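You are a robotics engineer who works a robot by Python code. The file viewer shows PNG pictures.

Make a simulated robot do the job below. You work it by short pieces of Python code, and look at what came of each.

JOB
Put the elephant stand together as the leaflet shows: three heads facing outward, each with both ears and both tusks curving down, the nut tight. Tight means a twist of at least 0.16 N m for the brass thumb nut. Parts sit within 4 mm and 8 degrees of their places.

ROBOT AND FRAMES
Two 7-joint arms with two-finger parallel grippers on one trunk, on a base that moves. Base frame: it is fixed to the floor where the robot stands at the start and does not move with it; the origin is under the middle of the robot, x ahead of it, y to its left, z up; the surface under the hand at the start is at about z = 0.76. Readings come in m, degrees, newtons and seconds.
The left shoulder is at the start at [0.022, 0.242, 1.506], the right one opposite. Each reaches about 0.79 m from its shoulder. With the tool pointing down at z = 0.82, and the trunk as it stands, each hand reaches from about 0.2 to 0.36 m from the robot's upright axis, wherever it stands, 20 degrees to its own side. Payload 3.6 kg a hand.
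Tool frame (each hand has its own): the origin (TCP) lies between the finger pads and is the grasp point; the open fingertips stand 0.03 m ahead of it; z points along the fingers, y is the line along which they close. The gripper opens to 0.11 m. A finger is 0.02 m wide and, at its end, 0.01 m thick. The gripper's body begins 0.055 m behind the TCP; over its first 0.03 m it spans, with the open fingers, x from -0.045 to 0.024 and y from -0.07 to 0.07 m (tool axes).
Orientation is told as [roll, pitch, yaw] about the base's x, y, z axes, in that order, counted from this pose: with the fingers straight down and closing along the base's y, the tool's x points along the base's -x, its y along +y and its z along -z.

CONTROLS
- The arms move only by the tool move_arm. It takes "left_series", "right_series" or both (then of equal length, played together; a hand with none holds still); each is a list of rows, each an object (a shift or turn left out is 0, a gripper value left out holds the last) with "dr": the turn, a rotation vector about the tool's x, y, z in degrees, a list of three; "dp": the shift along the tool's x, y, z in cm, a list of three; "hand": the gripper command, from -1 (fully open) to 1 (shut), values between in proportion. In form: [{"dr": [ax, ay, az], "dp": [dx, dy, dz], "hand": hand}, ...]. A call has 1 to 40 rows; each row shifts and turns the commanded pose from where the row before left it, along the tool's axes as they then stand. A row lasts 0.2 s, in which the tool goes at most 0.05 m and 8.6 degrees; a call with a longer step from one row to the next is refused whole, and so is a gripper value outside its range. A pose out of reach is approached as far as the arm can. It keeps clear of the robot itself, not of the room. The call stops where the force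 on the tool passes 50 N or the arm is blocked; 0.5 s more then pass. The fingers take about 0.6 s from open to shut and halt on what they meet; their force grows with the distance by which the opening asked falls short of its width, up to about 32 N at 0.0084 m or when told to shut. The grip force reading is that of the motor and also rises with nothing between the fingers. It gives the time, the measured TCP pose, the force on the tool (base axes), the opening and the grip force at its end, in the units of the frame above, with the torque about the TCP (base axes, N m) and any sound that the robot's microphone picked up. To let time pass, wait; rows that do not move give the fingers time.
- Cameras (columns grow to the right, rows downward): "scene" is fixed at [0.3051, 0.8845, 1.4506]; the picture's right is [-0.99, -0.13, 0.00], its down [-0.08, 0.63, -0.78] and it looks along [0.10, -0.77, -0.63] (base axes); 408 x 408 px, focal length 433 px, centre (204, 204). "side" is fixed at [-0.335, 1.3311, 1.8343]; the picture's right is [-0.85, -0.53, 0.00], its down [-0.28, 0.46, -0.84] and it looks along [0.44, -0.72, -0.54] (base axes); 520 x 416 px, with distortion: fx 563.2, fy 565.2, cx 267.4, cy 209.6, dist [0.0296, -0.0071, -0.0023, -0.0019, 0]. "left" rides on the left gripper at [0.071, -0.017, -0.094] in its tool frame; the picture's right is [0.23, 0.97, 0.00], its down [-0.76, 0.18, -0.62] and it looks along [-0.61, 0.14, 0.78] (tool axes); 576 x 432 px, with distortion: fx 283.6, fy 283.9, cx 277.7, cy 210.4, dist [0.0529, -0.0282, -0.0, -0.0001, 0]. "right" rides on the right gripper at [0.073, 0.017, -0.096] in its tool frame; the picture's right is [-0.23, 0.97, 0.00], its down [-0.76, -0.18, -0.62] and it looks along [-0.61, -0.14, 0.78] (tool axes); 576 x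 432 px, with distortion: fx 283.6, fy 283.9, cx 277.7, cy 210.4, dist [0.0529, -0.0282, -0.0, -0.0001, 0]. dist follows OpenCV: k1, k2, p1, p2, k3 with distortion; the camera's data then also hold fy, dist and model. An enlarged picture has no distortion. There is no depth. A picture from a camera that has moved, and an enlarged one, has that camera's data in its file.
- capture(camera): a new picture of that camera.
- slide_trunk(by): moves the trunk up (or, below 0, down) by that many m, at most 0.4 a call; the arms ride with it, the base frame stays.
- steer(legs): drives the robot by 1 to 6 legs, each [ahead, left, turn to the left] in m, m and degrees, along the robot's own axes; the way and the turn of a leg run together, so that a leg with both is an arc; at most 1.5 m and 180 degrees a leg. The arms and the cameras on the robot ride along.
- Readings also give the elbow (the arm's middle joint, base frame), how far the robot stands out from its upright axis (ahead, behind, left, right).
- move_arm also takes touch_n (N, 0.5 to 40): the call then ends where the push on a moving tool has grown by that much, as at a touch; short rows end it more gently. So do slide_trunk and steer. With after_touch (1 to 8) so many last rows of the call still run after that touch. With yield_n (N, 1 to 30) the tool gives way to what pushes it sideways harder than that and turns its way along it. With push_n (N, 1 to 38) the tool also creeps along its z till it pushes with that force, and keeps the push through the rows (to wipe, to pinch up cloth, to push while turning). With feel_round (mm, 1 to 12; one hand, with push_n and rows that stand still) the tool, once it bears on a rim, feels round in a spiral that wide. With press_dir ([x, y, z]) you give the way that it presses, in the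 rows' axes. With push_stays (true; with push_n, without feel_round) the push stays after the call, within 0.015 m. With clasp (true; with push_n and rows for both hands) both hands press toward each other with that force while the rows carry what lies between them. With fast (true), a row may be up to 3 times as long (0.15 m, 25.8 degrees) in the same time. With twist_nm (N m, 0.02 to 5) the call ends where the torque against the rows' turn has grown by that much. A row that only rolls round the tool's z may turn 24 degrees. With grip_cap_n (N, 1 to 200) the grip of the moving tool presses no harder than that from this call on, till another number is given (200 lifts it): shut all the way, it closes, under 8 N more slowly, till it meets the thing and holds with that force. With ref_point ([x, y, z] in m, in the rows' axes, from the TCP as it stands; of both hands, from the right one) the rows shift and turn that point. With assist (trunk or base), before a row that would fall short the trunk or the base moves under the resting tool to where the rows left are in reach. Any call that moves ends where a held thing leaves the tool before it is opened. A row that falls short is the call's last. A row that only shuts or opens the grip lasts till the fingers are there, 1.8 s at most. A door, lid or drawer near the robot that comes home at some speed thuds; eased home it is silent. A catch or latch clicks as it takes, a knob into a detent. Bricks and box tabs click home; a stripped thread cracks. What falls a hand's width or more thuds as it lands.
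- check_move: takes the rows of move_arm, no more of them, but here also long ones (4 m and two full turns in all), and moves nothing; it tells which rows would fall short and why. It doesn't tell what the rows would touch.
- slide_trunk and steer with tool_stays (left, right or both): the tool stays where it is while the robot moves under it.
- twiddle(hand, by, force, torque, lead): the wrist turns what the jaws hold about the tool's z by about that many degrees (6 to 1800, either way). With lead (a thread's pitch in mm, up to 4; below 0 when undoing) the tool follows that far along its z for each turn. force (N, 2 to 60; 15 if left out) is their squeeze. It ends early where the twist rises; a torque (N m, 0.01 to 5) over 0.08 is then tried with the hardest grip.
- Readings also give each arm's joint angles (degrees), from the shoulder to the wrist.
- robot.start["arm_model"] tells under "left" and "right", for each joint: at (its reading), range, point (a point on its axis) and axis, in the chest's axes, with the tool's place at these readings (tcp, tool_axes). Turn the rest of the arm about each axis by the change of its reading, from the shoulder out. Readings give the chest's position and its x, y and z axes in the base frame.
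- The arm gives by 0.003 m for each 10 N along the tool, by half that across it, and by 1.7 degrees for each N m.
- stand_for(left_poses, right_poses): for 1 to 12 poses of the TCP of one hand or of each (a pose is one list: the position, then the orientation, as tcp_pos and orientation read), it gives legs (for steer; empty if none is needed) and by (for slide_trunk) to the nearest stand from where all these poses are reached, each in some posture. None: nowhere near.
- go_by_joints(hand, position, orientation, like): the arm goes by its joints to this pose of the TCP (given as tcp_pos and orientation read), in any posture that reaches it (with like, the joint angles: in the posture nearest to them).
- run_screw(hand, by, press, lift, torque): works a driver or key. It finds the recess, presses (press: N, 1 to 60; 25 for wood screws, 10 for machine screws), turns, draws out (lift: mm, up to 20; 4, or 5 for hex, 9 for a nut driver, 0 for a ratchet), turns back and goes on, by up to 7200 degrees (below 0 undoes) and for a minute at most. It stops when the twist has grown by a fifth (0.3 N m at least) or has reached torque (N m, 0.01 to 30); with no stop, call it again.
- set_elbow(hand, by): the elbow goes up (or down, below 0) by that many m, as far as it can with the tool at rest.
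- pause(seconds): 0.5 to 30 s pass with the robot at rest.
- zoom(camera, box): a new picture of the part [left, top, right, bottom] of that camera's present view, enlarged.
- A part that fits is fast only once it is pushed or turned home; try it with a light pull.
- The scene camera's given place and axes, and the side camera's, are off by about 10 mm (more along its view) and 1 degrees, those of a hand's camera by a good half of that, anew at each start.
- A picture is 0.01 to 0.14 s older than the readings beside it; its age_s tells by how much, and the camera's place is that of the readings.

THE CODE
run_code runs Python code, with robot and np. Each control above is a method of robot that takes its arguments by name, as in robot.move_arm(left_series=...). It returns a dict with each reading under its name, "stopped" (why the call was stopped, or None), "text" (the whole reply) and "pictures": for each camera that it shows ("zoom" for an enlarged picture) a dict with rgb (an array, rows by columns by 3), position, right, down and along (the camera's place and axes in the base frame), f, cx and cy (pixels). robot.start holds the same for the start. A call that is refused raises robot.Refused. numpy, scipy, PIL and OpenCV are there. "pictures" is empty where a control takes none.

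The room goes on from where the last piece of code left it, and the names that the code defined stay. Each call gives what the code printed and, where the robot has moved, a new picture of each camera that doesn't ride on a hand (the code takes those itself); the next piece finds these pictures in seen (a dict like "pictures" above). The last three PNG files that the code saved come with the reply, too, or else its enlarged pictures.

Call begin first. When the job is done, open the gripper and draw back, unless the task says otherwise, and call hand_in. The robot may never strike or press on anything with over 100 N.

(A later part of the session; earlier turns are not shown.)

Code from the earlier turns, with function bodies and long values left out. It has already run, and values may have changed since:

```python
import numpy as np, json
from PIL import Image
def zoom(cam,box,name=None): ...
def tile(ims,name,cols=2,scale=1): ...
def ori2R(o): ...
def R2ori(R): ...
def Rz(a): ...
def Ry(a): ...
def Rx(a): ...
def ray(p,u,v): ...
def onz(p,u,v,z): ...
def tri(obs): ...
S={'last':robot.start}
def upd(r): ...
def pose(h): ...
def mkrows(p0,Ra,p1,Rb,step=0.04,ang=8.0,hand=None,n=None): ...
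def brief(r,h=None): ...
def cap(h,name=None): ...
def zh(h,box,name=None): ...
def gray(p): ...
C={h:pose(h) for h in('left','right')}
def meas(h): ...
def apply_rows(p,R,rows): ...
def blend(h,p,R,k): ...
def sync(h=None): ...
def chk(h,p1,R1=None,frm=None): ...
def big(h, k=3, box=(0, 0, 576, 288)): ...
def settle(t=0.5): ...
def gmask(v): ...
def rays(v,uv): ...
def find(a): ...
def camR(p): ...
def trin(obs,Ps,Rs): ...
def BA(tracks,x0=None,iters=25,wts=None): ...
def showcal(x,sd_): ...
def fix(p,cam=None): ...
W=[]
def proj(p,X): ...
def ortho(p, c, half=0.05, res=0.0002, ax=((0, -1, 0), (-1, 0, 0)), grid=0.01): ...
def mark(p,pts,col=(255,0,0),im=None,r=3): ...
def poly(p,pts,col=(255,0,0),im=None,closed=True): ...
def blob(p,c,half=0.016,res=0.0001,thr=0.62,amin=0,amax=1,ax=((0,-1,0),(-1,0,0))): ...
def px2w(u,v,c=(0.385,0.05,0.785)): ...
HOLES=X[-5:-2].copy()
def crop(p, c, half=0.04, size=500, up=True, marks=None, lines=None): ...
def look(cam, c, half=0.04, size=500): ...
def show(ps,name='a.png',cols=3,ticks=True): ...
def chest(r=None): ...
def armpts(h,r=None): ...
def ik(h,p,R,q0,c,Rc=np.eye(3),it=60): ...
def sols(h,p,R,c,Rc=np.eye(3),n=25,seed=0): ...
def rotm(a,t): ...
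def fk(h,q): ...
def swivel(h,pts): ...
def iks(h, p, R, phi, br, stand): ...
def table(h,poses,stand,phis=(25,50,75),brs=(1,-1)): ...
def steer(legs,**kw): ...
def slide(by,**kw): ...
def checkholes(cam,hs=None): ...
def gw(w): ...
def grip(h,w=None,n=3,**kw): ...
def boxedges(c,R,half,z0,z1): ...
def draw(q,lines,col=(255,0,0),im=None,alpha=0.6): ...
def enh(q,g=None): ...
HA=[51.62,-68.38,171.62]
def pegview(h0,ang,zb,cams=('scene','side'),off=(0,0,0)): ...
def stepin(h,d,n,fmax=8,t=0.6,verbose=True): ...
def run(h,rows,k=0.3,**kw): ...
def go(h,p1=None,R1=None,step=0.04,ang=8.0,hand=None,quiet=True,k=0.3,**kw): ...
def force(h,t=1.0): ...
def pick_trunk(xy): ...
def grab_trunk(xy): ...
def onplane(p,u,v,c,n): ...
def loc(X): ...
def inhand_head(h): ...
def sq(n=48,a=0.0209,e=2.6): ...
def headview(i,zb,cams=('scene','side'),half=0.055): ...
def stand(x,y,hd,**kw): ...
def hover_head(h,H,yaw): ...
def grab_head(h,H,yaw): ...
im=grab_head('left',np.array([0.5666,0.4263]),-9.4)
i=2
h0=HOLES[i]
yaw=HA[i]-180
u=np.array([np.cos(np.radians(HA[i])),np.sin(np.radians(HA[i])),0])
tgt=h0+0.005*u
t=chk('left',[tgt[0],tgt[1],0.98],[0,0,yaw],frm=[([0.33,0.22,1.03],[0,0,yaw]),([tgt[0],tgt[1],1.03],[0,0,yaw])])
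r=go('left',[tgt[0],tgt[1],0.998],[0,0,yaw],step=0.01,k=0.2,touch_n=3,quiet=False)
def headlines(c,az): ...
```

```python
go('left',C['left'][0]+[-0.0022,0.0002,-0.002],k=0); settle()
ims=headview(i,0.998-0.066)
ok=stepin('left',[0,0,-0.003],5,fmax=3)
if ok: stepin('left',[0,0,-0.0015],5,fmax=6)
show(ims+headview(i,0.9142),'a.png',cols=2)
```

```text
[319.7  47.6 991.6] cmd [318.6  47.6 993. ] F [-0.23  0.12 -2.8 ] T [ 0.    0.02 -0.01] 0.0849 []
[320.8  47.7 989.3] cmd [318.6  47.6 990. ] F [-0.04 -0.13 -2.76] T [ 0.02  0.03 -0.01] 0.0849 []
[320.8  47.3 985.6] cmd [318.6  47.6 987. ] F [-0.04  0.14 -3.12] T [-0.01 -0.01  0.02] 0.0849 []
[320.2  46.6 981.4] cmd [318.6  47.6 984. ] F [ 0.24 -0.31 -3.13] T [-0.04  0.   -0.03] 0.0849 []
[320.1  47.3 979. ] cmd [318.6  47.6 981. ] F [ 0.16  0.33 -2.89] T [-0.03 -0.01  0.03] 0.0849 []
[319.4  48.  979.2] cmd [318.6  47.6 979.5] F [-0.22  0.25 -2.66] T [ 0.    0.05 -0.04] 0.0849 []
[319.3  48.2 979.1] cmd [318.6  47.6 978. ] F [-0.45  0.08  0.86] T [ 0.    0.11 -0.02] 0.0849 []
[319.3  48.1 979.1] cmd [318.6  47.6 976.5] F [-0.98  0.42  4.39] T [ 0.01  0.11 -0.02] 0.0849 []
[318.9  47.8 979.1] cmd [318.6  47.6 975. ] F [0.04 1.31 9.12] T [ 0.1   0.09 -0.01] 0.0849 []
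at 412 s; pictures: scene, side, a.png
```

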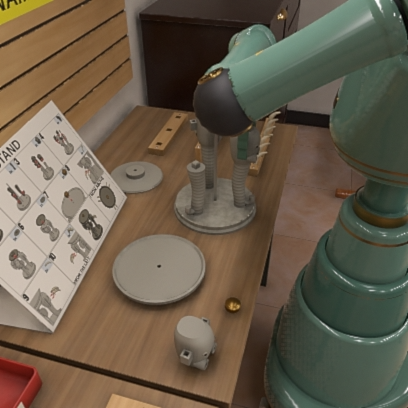

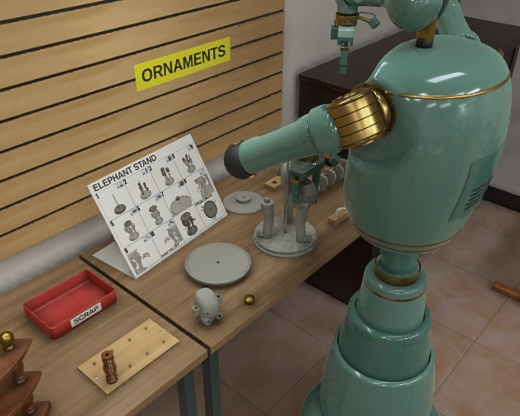

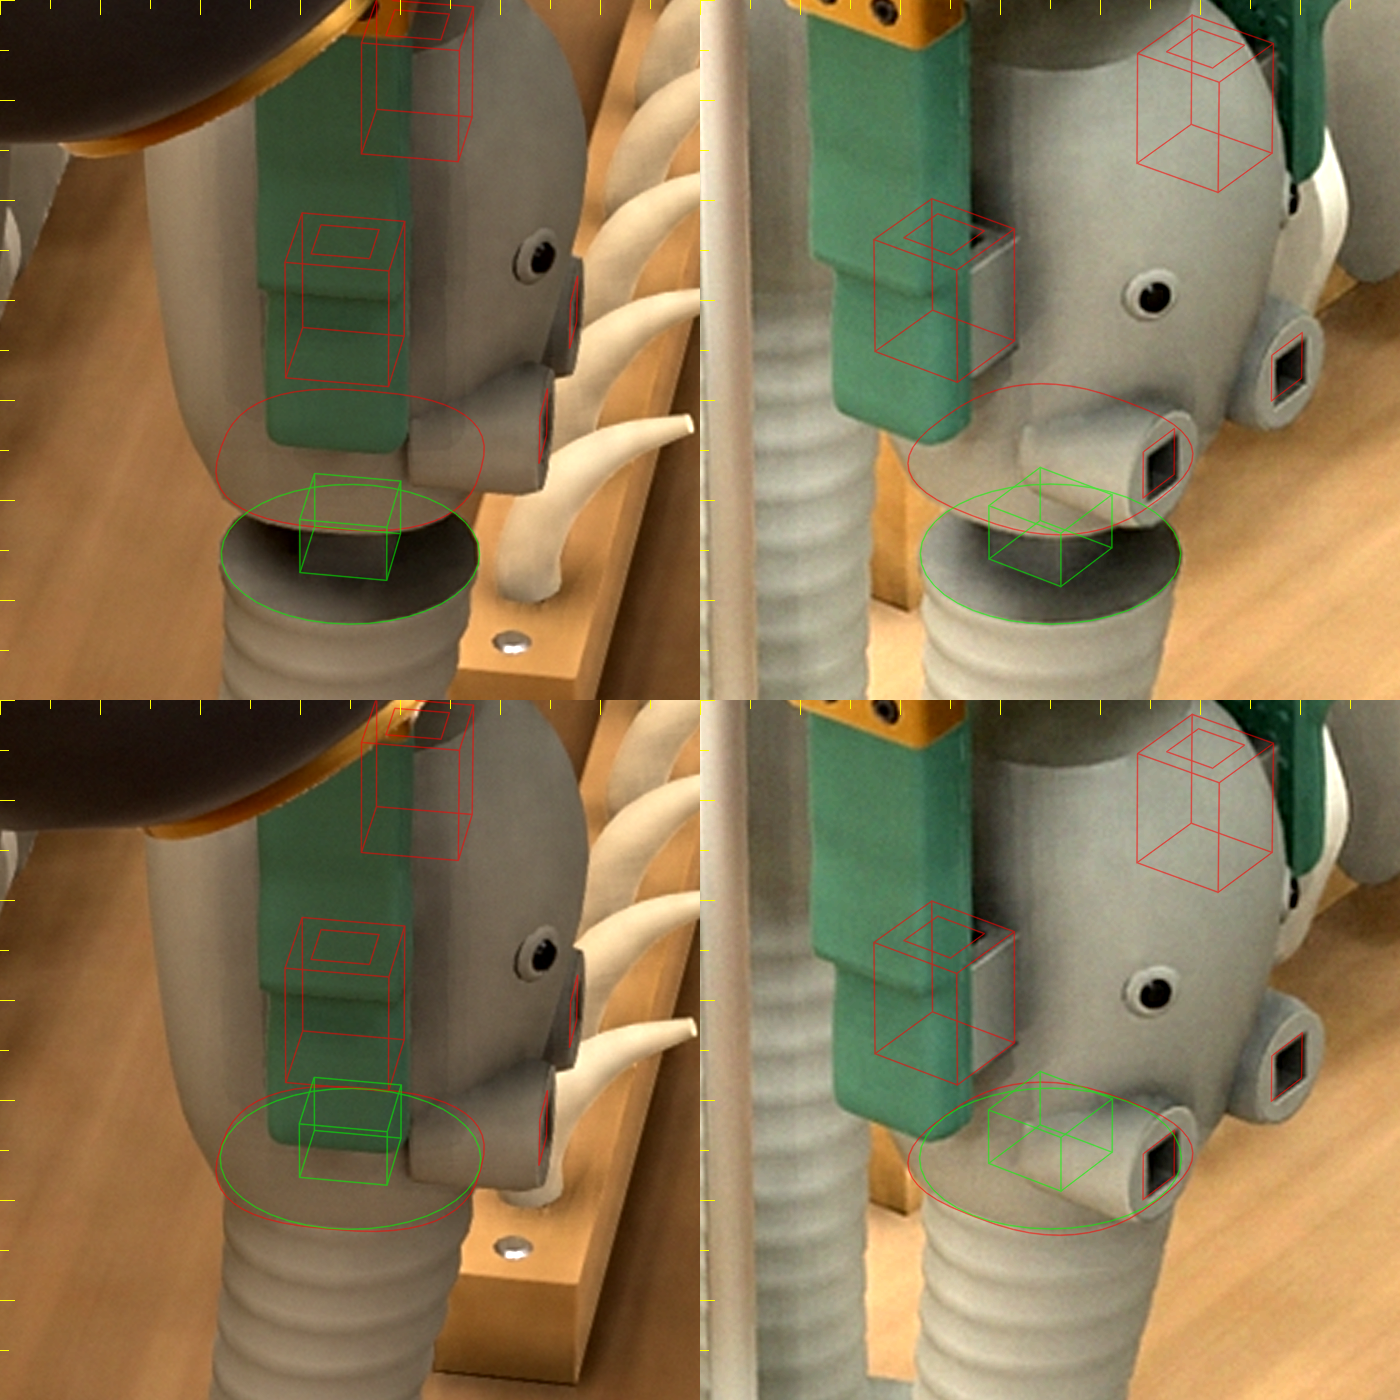

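```python
go('left',C['left'][0]+[0,0,0.0035],k=0)
grip('left',0.108)
go('left',C['left'][0]+[0,0,0.075],step=0.015,touch_n=4)
go('left',[0.315,0.06,1.11],step=0.03)
go('left',[0.34,0.25,1.11],step=0.04)
H2=np.array([0.3791,0.4623]); y2=-18
t=chk('left',[*H2,0.826],[0,0,y2],frm=[([*H2,1.05],[0,0,y2])]); print(t)
if t.startswith('every'): hover_head('left',H2,y2)
```

```text
every row is in reach
left p [0.377  0.4631 0.9198] o [0.0, -0.1, -18.0] F [0.3, 0.0, 0.0] T [0.04, 0.01, 0.0] w 0.1079 g 0.0 stop None
[0.1943, 0.5981, 1.2886] [43.2, 78.9, -82.8, 105.0, 84.5, -62.8, 42.4] [0.37868 0.46248 0.91986]
(array([0.38941559, 0.49673698, 0.82      ]), array([0.00875951, 0.00856977]), 18.43494987487793, np.float64(0.9580775303390268))
(array([0.36800076, 0.43084169, 0.82      ]), array([0.00866006, 0.00853425]), 17.818889617919922, np.float64(0.9690537364024265))
centre [0.37870818 0.46378934 0.82      ] minus reading noise [0.38038818 0.46316934 0.82006   ] yaw -18.00326729274494
at 424 s; pictures: scene, side, a.png
```

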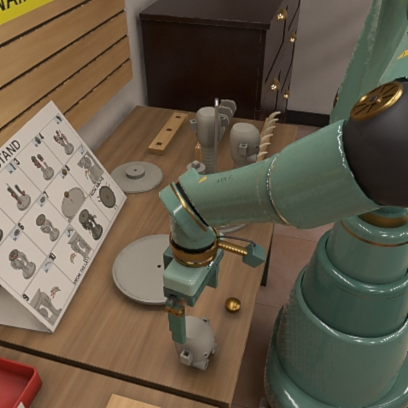

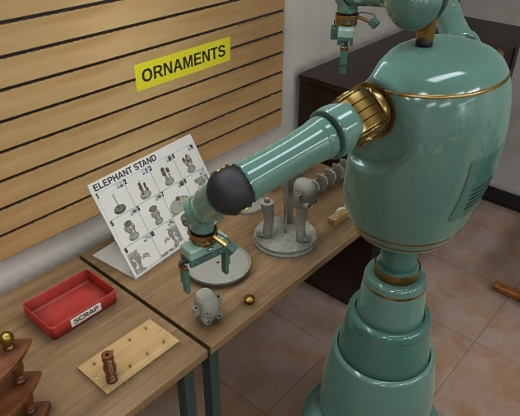

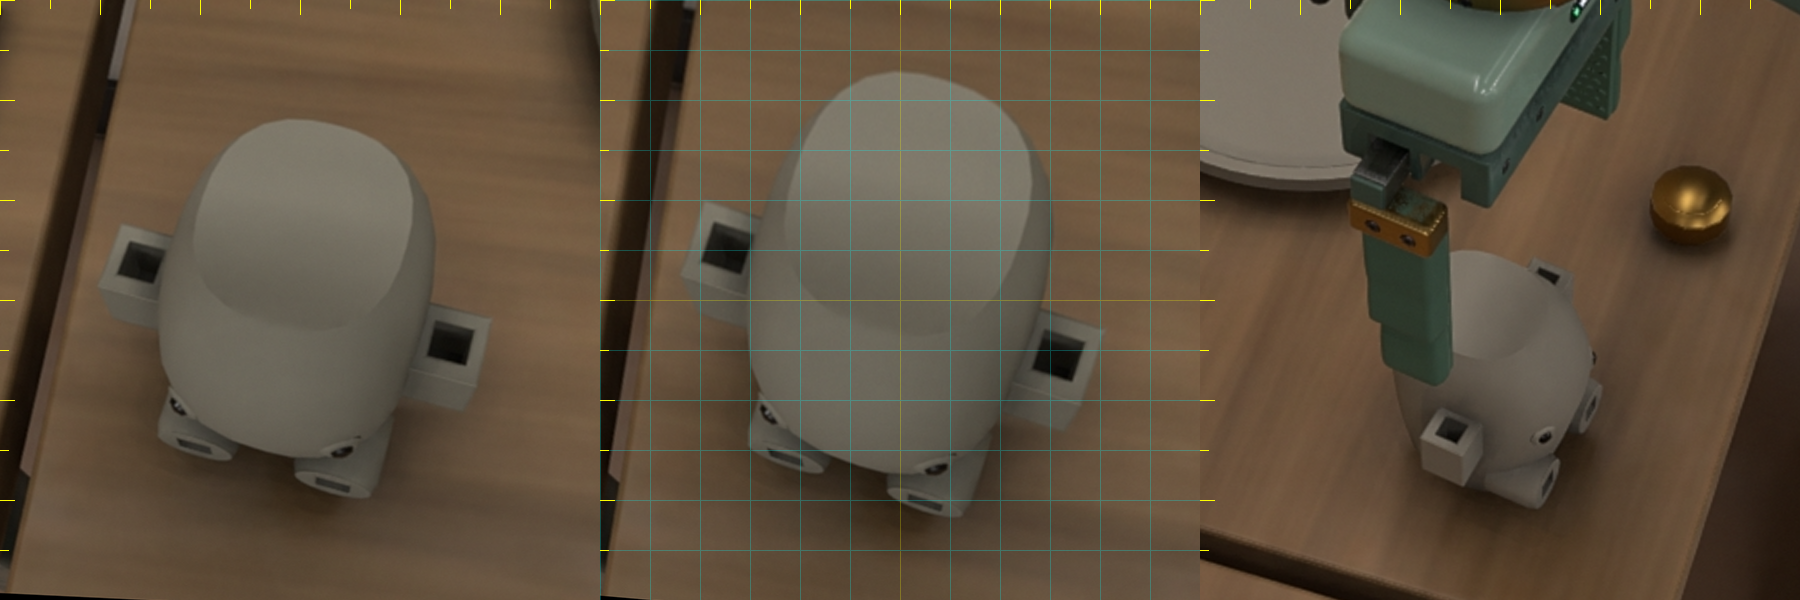

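```python
im=grab_head('left',np.array([0.3793,0.4630]),-18)
i=0; h0=HOLES[i]; yaw=HA[i]-180; u=np.array([np.cos(np.radians(HA[i])),np.sin(np.radians(HA[i])),0]); tgt=h0+0.005*u
way=[([0.44,0.32,1.03],[0,0,-70]),([0.48,0.17,1.03],[0,0,yaw]),([tgt[0],tgt[1],1.03],[0,0,yaw])]
t=chk('left',[tgt[0],tgt[1],0.98],[0,0,yaw],frm=way); print(t); assert t.startswith('every')
for p_,o_ in way[:2]: r=go('left',p_,o_,step=0.025,ang=7,k=0.25)
r=go('left',*way[2],step=0.02,k=0.2,touch_n=4); print(r['left_elbow'],r['left_joint angles'])
r=go('left',[tgt[0],tgt[1],0.996],[0,0,yaw],step=0.01,k=0.2,touch_n=3,quiet=False); settle(); print(C['left'][0],tgt)
show(headview(i,0.996-0.066)+[im],'a.png',cols=2)
```

```text
left p [0.3772 0.4649 0.8258] o [0.0, 0.0, -18.0] F [0.3, 1.7, 0.5] T [0.05, 0.0, -0.02] w 0.085 g 31.9 stop None
(array([0.26, 1.2 , 1.2 ]), array([ 0.05, -0.01,  0.01])) [0.3788335 0.4633925 0.8258855]
(array([-0.02, -0.12, -3.09]), array([0.  , 0.03, 0.01])) 0.085
in hand [None, (array([ -0. , -34.5,   6. ]), array([9.4, 8.7]), 90.0)]
every row is in reach
[0.3617, 0.3751, 1.2316] [66.7, 25.9, -81.7, 98.8, 102.4, -109.6, -11.2]
left p [0.4318 0.0909 0.9956] o [-0.2, -0.2, -128.6] F [-0.7, -0.4, -2.8] T [-0.01, -0.03, 0.01] w 0.085 g 31.4 stop None
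   err mm [ 0.3 -0.5 -0.4] deg 0.36
[0.43154784 0.09126584 0.99592   ] [0.4314848  0.0913573  0.78415064]
at 445 s; pictures: scene, side, a.png
```

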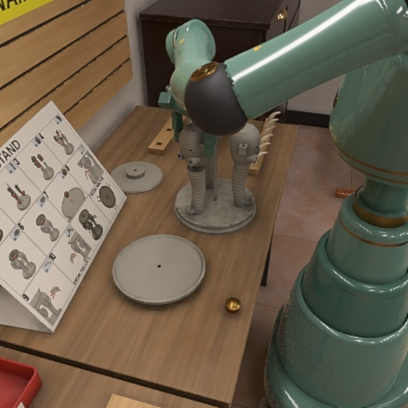

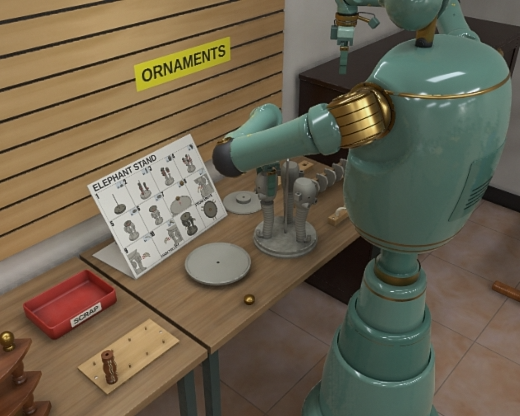

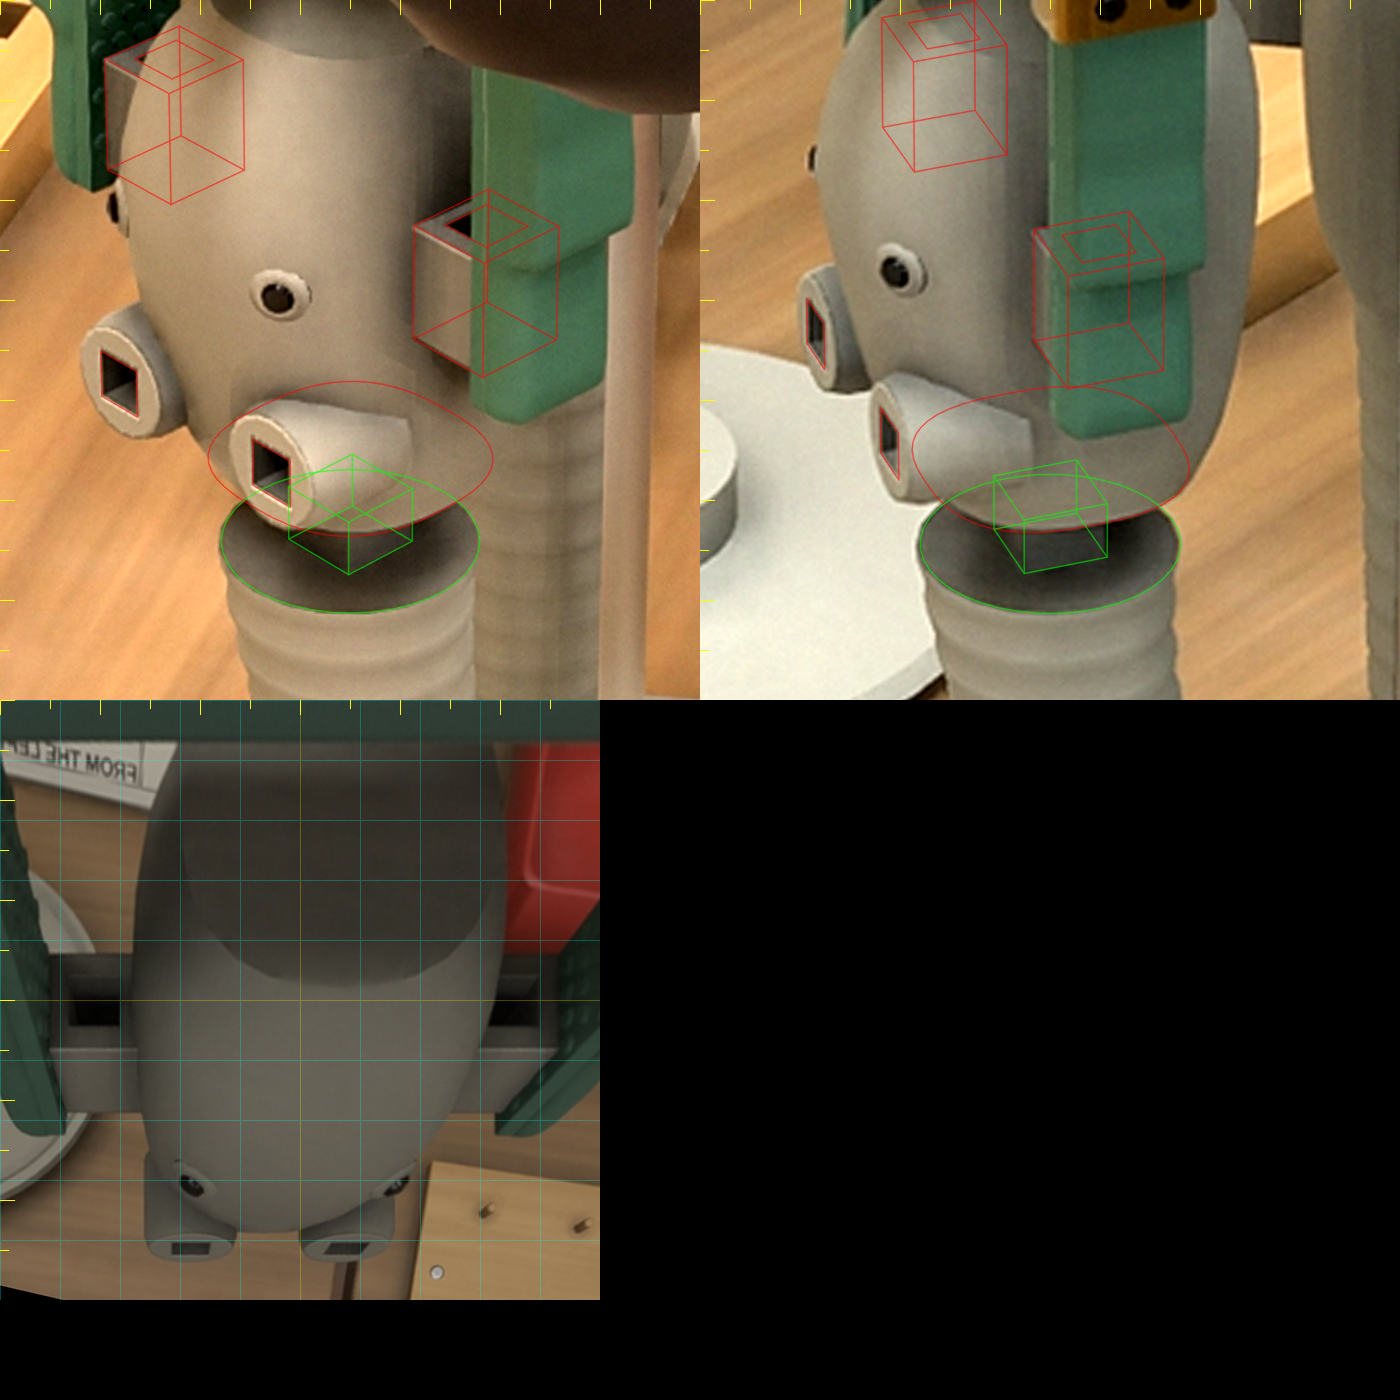

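```python
ok=stepin('left',[0,0,-0.003],5,fmax=3)
if ok: stepin('left',[0,0,-0.0015],6,fmax=6)
ims=headview(i,0.9142)
if meas('left')[0][2]<0.983:
    go('left',C['left'][0]+[0,0,0.003],k=0)
    grip('left',0.108)
    go('left',C['left'][0]+[0,0,0.075],step=0.015,touch_n=4)
    go('left',[0.44,0.10,1.13],step=0.03)
    go('left',[0.46,0.25,1.20],[0,0,-60],step=0.04)
show(ims,'a.png',cols=2)
```

```text
[432.2  92.5 993. ] cmd [431.5  91.3 992.9] F [ 0.39  0.38 -3.09] T [ 0.03 -0.02  0.  ] 0.085 []
[432.8  91.6 989.7] cmd [431.5  91.3 989.9] F [ 0.11 -0.01 -2.73] T [ 0.   -0.02 -0.01] 0.085 []
[432.5  91.9 987.5] cmd [431.5  91.3 986.9] F [-0.23  0.18 -2.97] T [ 0.04 -0.01 -0.01] 0.085 []
[432.8  91.6 984.9] cmd [431.5  91.3 983.9] F [ 0.06  0.05 -3.09] T [ 0.02 -0.01 -0.02] 0.085 []
[432.3  92.3 980.7] cmd [431.5  91.3 980.9] F [-0.05 -0.05 -2.77] T [ 0.04 -0.01 -0.05] 0.085 []
[433.5  92.8 980.1] cmd [431.5  91.3 979.4] F [ 0.44  0.26 -1.41] T [ 0.06 -0.05 -0.02] 0.085 []
[433.4  92.7 980. ] cmd [431.5  91.3 977.9] F [0.8  1.17 3.24] T [ 0.11 -0.01  0.04] 0.085 []
[433.4  92.6 980. ] cmd [431.5  91.3 976.4] F [0.81 1.36 5.96] T [ 0.11 -0.06 -0.01] 0.085 []
[433.5  93.1 979.9] cmd [431.5  91.3 974.9] F [ 0.93  1.25 10.3 ] T [ 0.13 -0.01  0.02] 0.085 []
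at 464 s; pictures: scene, side, a.png
```

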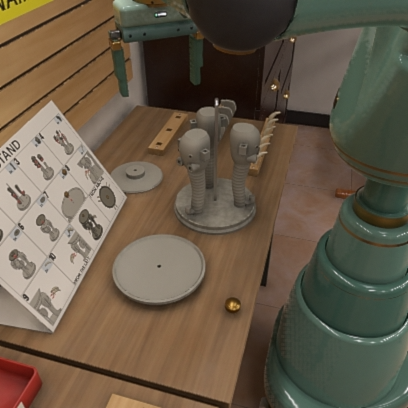

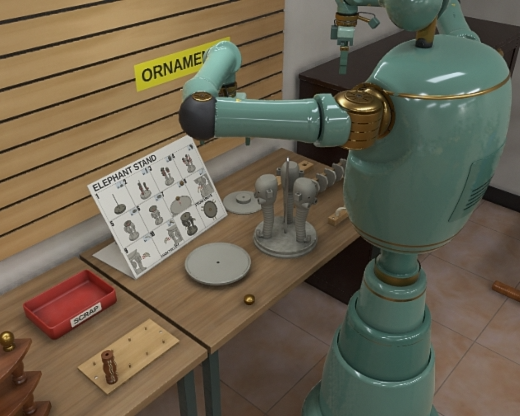

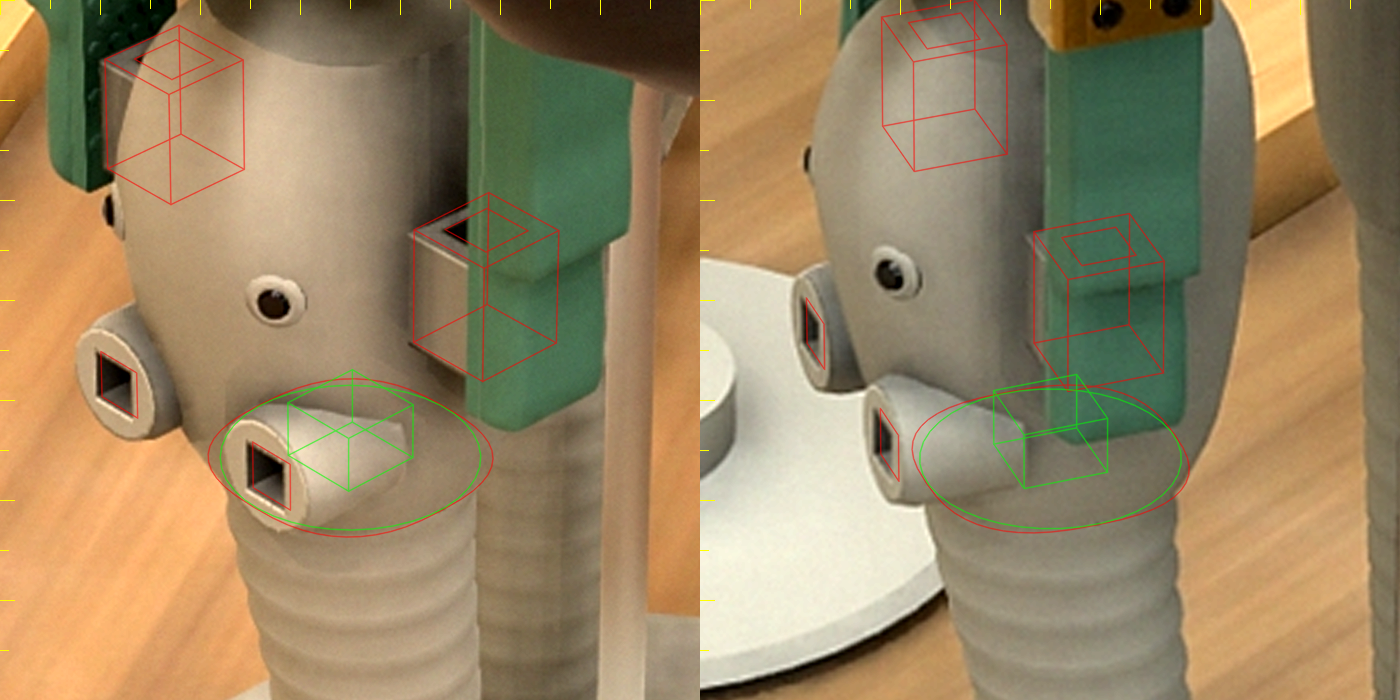

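```python
go('left',[0.50,0.20,1.33],[0,-30,-10]); brief(S['last'])
stand(-0.005,0.02,25); slide(0.02)
r=go('left',[0.45,0.28,1.40],[0,-60,0]); print(r['left_elbow'])
r=go('right',[0.46,-0.22,1.15],[0,0,-9.3]); 
r=go('right',[0.42,-0.27,1.0],[0,0,-9.3]); settle(); print(r['right_elbow'],r['right_joint angles'])
E=[fix(big('right',3))]
u=np.array([np.cos(np.radians(170.7)),np.sin(np.radians(170.7)),0]); w_=np.array([-u[1],u[0],0])  # u: toward the ear's tip, w_: along the rack (toward -y)
Q3=[look('scene',[0.455,-0.165,0.81],0.055,600),look('side',[0.455,-0.165,0.81],0.055,600),crop(E[0],[0.455,-0.165,0.81],0.055,600),crop(W[13],[0.455,-0.165,0.81],0.055,600),crop(W[18],[0.455,-0.165,0.81],0.055,600),crop(W[27],[0.455,-0.165,0.81],0.055,600)]
show([enh(q) for q in Q3]); Image.fromarray(E[0]['rgb']).save('b.png')
```

```text
left p [0.5003 0.1976 1.3306] o [-0.2, -29.9, -10.0] F [-1.1, 0.0, -0.2] T [-0.02, 0.0, 0.01] w 0.1077 g 0.0 stop None
right p [ 0.3739 -0.2679  1.2694] o [0.2, 0.2, 24.6] F [-0.3, -0.2, -0.2] T [0.01, -0.01, -0.03] w 0.108 g 0.0 stop None
stand [-0.0022, 0.0187, 24.8] [0.0053, 0.027, 1.3537] None
chest [0.0041, 0.0281, 1.3726] [-0.487, 0.276] None
[0.1057, 0.4985, 1.44]
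[0.2744, -0.457, 1.3562] [86.4, 89.8, -122.9, 117.6, 88.0, -66.4, 85.9]
at 476 s; pictures: scene, side, a.png, b.png
```

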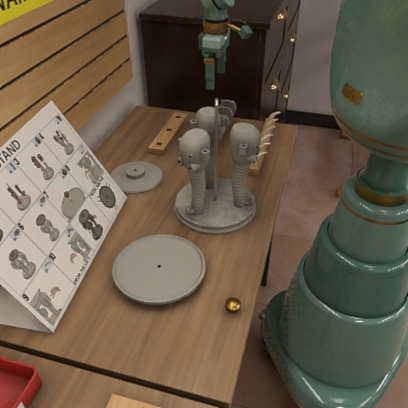

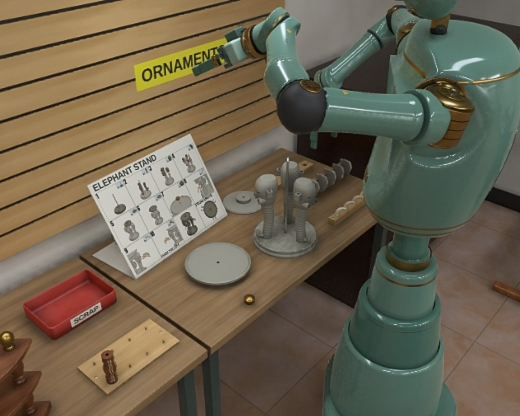

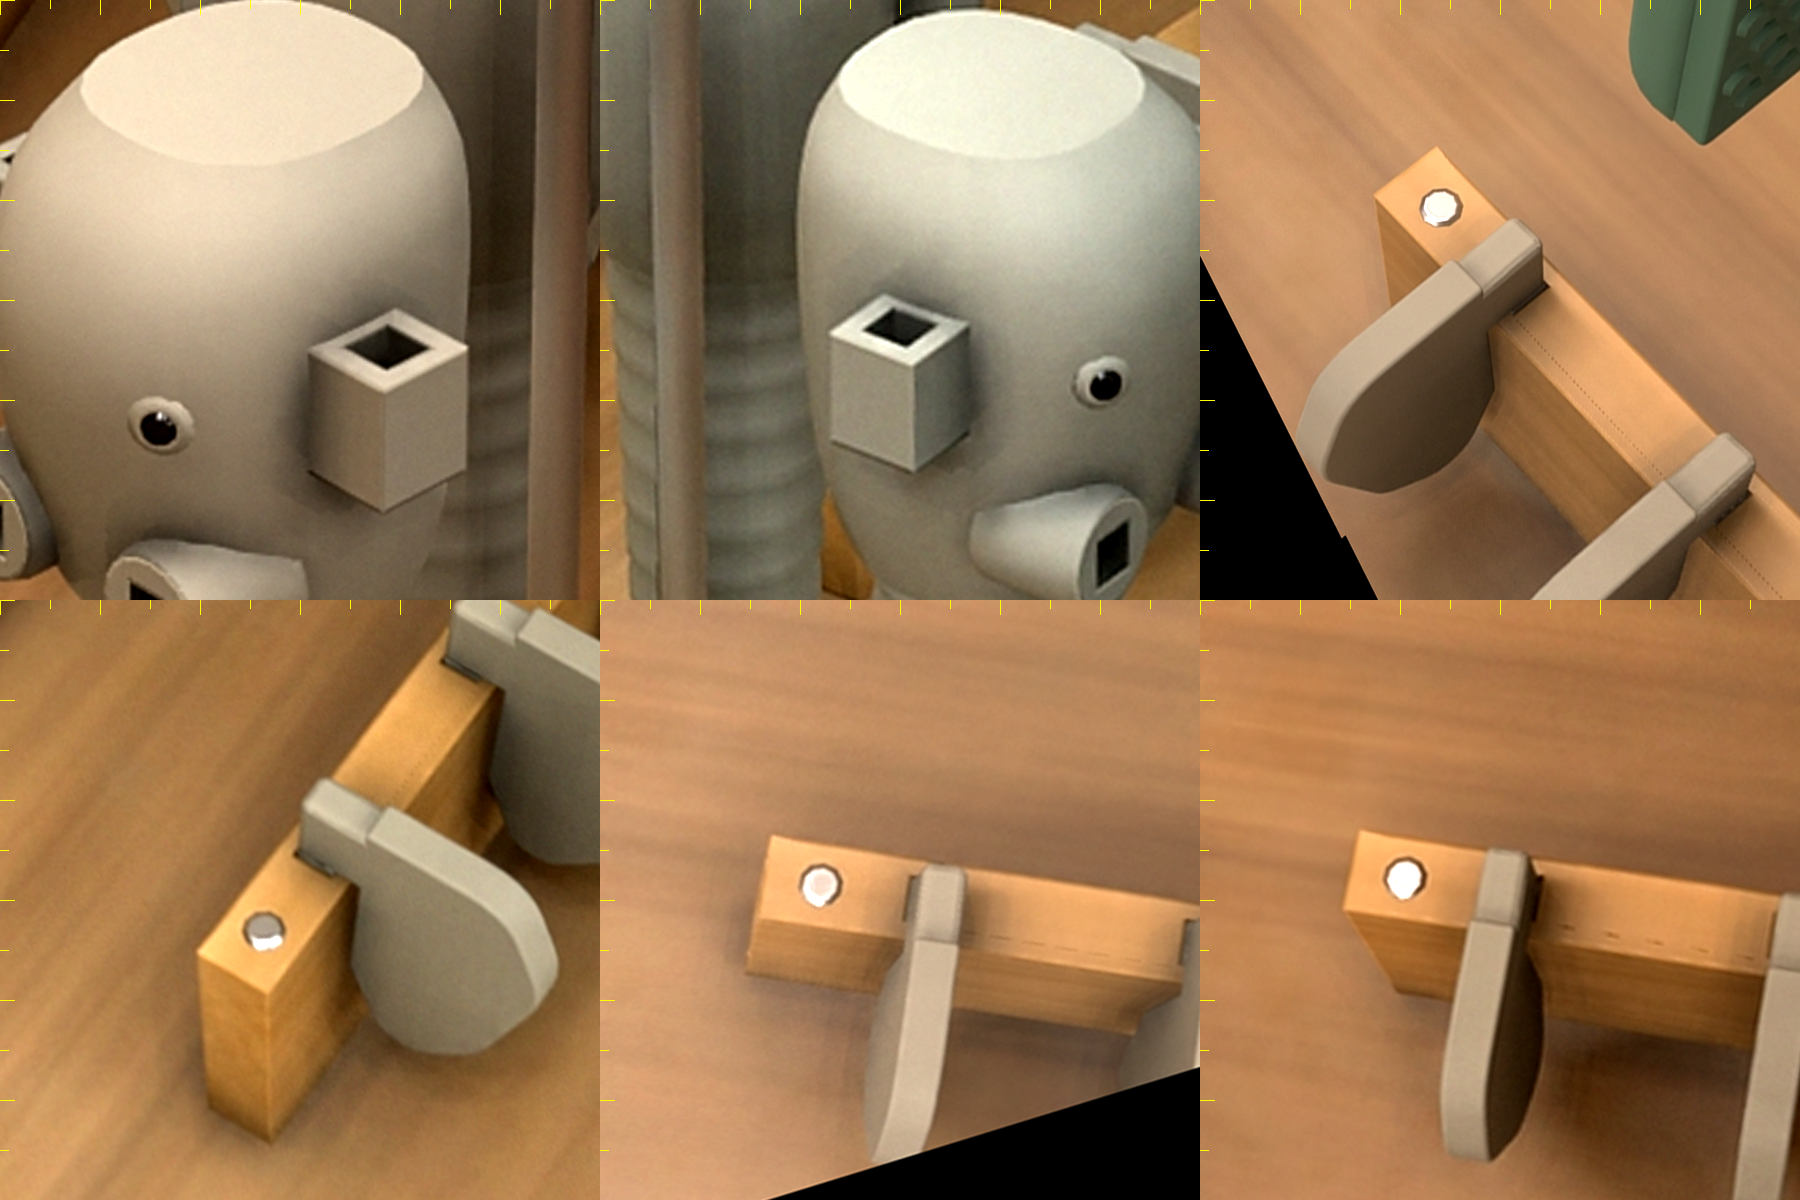

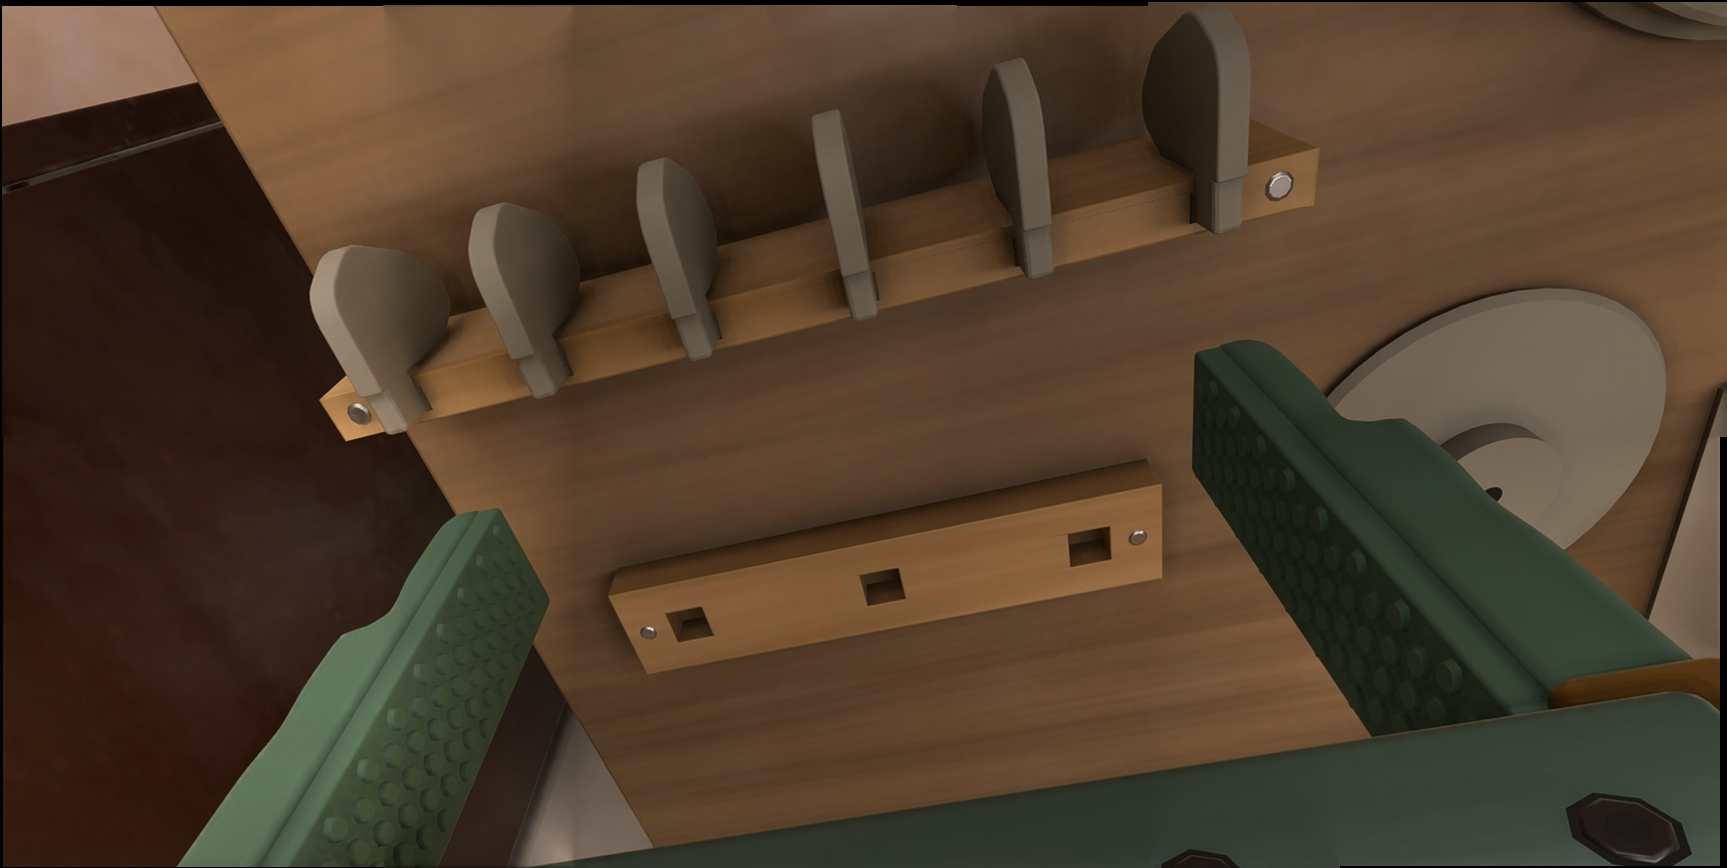

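```python
PT={}
for nme,ob in dict(stepL=[(2,251,261),(3,366,237),(4,314,338),(5,270,320)],stepR=[(2,281,293),(3,386,208),(4,356,345),(5,311,326)],rb=[(2,237,147),(3,197,351),(4,172,235),(5,160,230)],rf=[(2,174,195),(3,269,393),(4,153,316),(5,144,307)]).items():
    X_,r_=tri([(Q3[i],a,b_) for i,a,b_ in ob]); print(nme,X_.round(4),(r_*1000).round(1)); PT[nme]=X_
st=(PT['stepL']+PT['stepR'])/2
tile([ortho(enh(W[13]),st+0.004*(-w_)+[0,0,-0.03]+0.01*u,(0.04,0.04),0.00012,ax=(u,(0,0,-1))),ortho(enh(E[0]),st+0.004*(w_)+[0,0,-0.03]+0.01*u,(0.04,0.04),0.00012,ax=(u,(0,0,-1)))],'a.png')
tile([ortho(enh(p),st+0.125*w_+0.01*u,(0.16,0.04),0.0002,ax=(w_,u)) for p in (E[0],W[27],W[28],W[17])],'b.png',cols=1)
```

```text
stepL [ 0.4425 -0.1637  0.8434] [1.3 0.5 0.5 0.4]
stepR [ 0.4415 -0.1708  0.8428] [1.2 0.3 0.6 0.4]
rb [ 0.4644 -0.141   0.8246] [1.6 0.5 0.6 0.5]
rf [ 0.4499 -0.1383  0.8242] [1.7 0.8 1.1 0.5]
at 476 s; pictures: a.png, b.png
```

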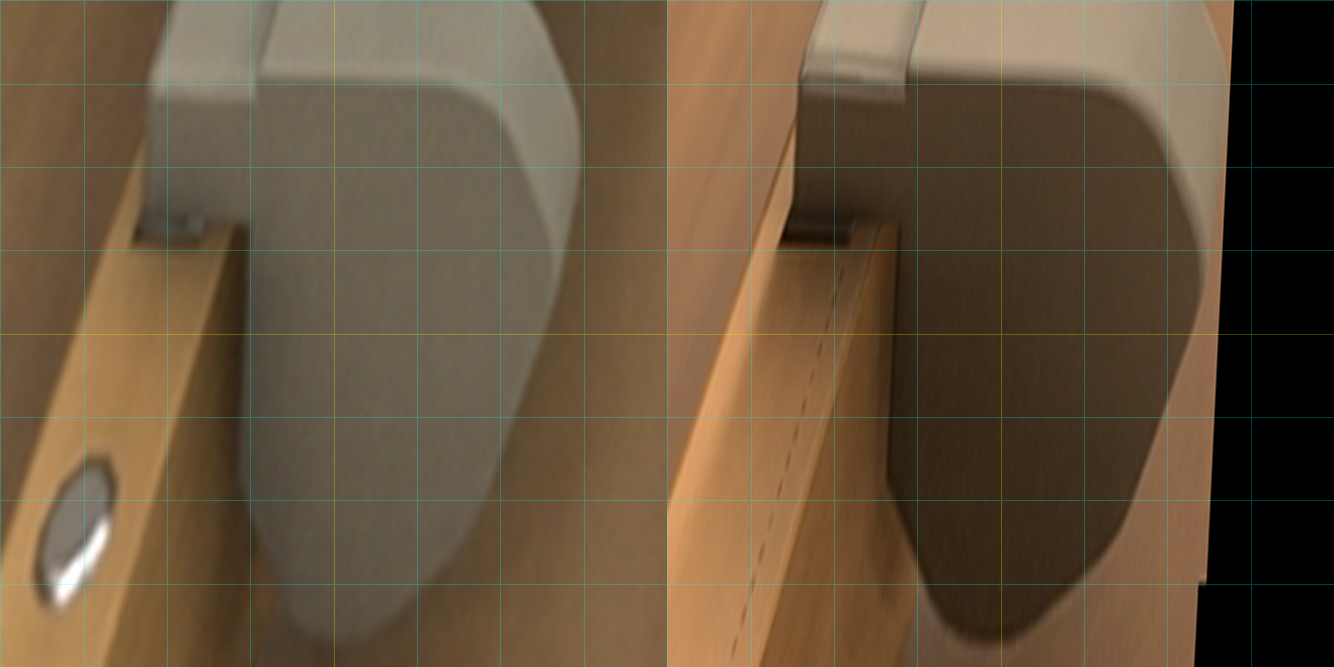

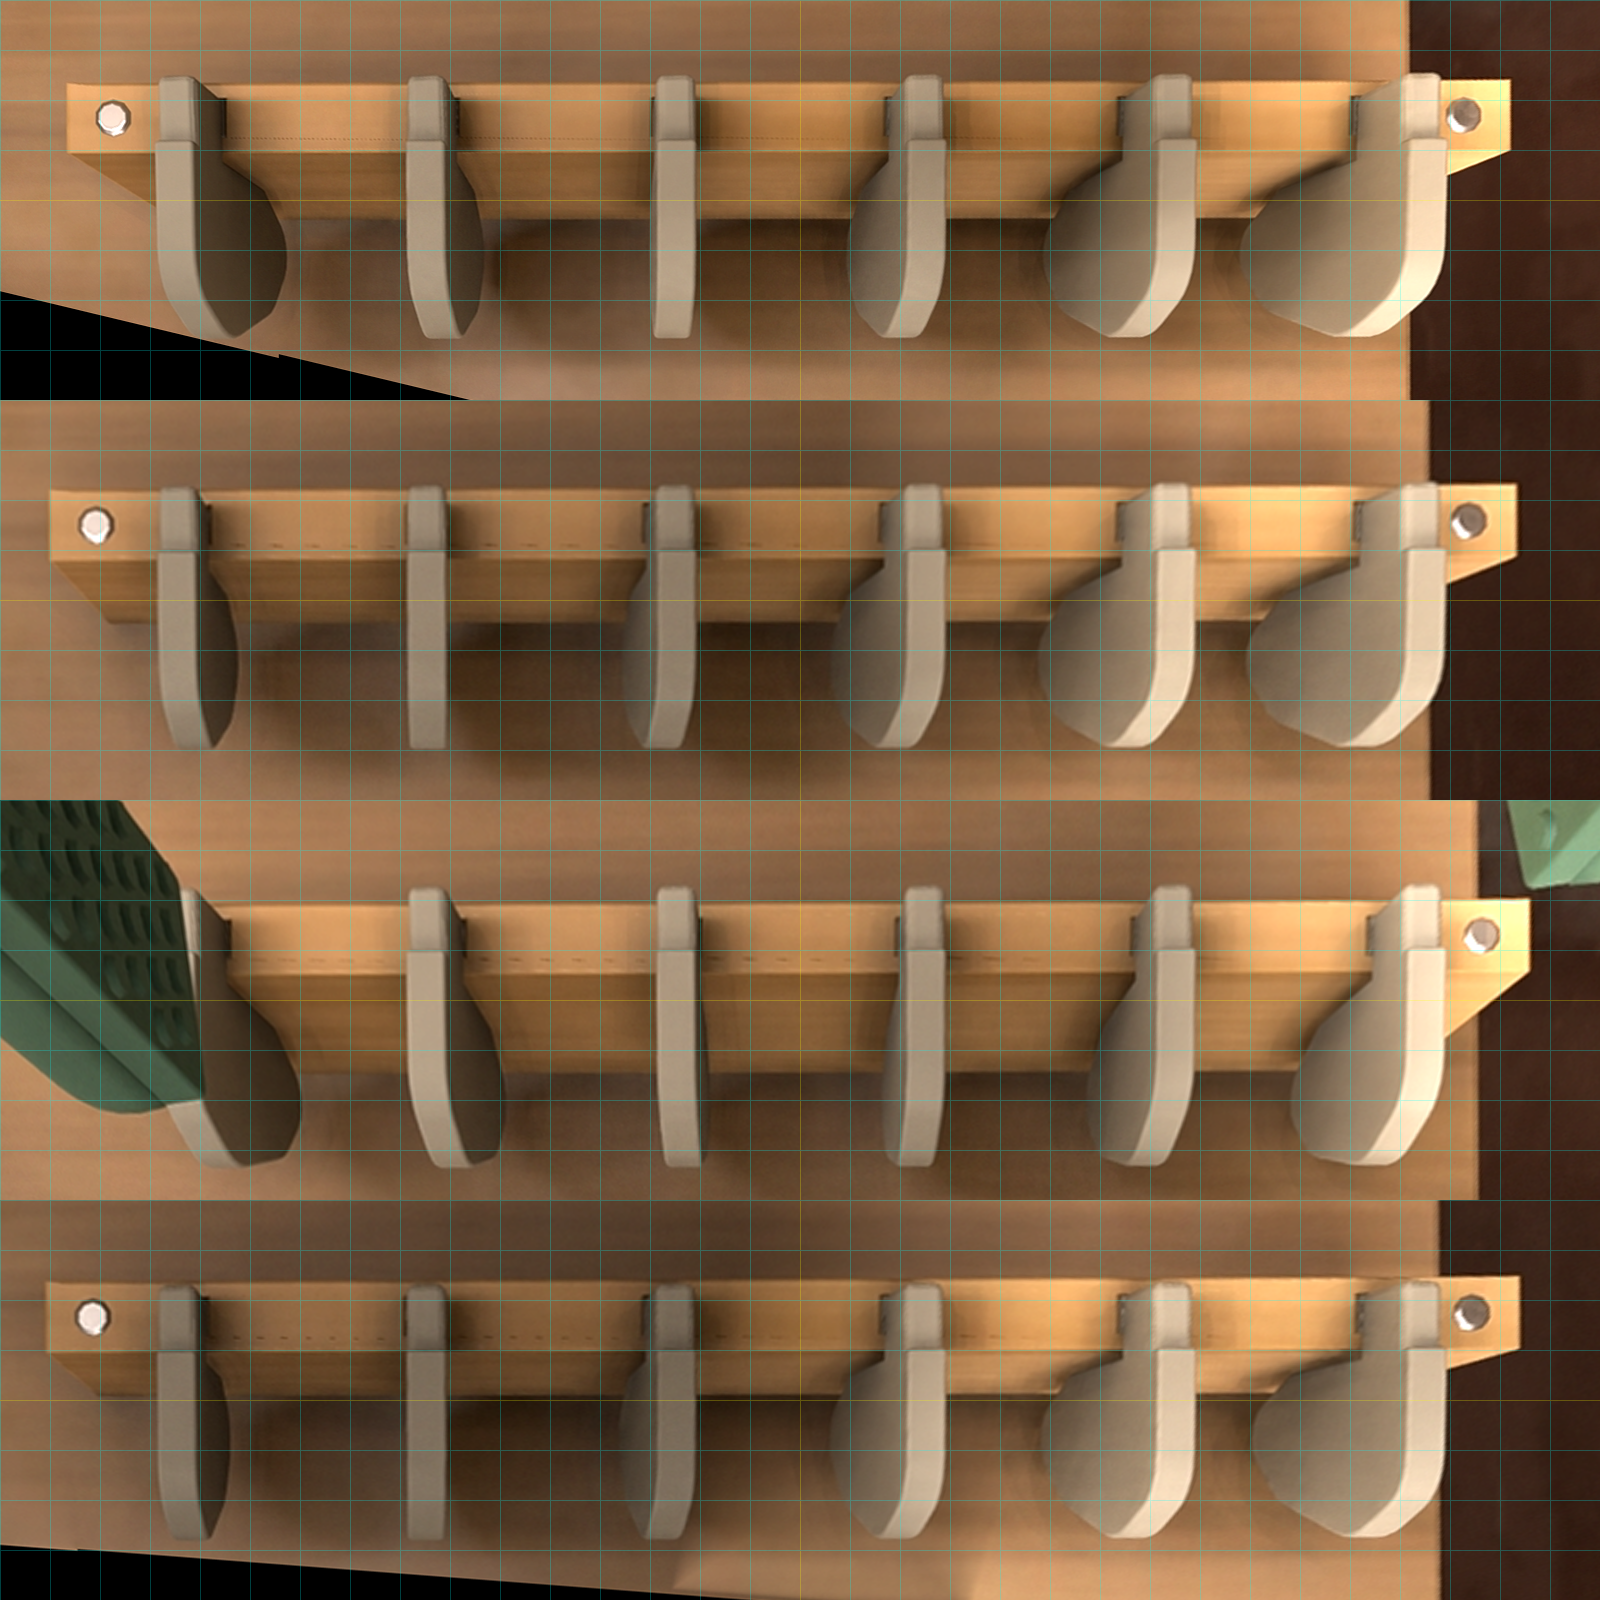

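```python
UE=u.copy(); WE=w_.copy(); ST=st.copy()
def ear_grasp(k): return (ST+(0.0004+0.05*k)*WE+(0.013-0.0004*k/5)*UE)*[1,1,0]+[0,0,0.848]
OE=[0,-2.3,-9.3]
def ear_approach(k):
    g=ear_grasp(k)
    t=chk('right',g,OE,frm=[(g*[1,1,0]+[0,0,max(1.0,C['right'][0][2])],OE)]); assert t.startswith('every'),t
    go('right',g*[1,1,0]+[0,0,1.0],OE,hand=gw(0.032)); go('right',g+[0,0,0.05],OE,k=0.25); go('right',g+[0,0,0.04],OE,k=0.25); settle()
    p_,R_=meas('right'); c=g+[0,0,-0.005]
    q=look('right',c,0.035,500); im=ortho(enh(q['raw']),c,0.03,0.00012,ax=(WE,UE)); print('reading-cmd (w,u)',np.round([(p_-C['right'][0])@WE*1000,(p_-C['right'][0])@UE*1000],1))
    return im
im=ear_approach(0)
g=ear_grasp(0); r=go('right',g,OE,step=0.012,touch_n=3,k=0.15,quiet=False); settle()
show([im,look('right',g+[0,0,-0.02],0.045,500)])
```

```text
reading-cmd (w,u) [-0.3 -0.6]
right p [ 0.4281 -0.166   0.8495] o [-0.1, -2.5, -9.3] F [-0.1, 0.1, -0.3] T [0.01, 0.0, 0.0] w 0.0319 g 0.0 stop None
   err mm [-1.  -0.5  1.5] deg 0.22
at 482 s; pictures: scene, side, a.png
```

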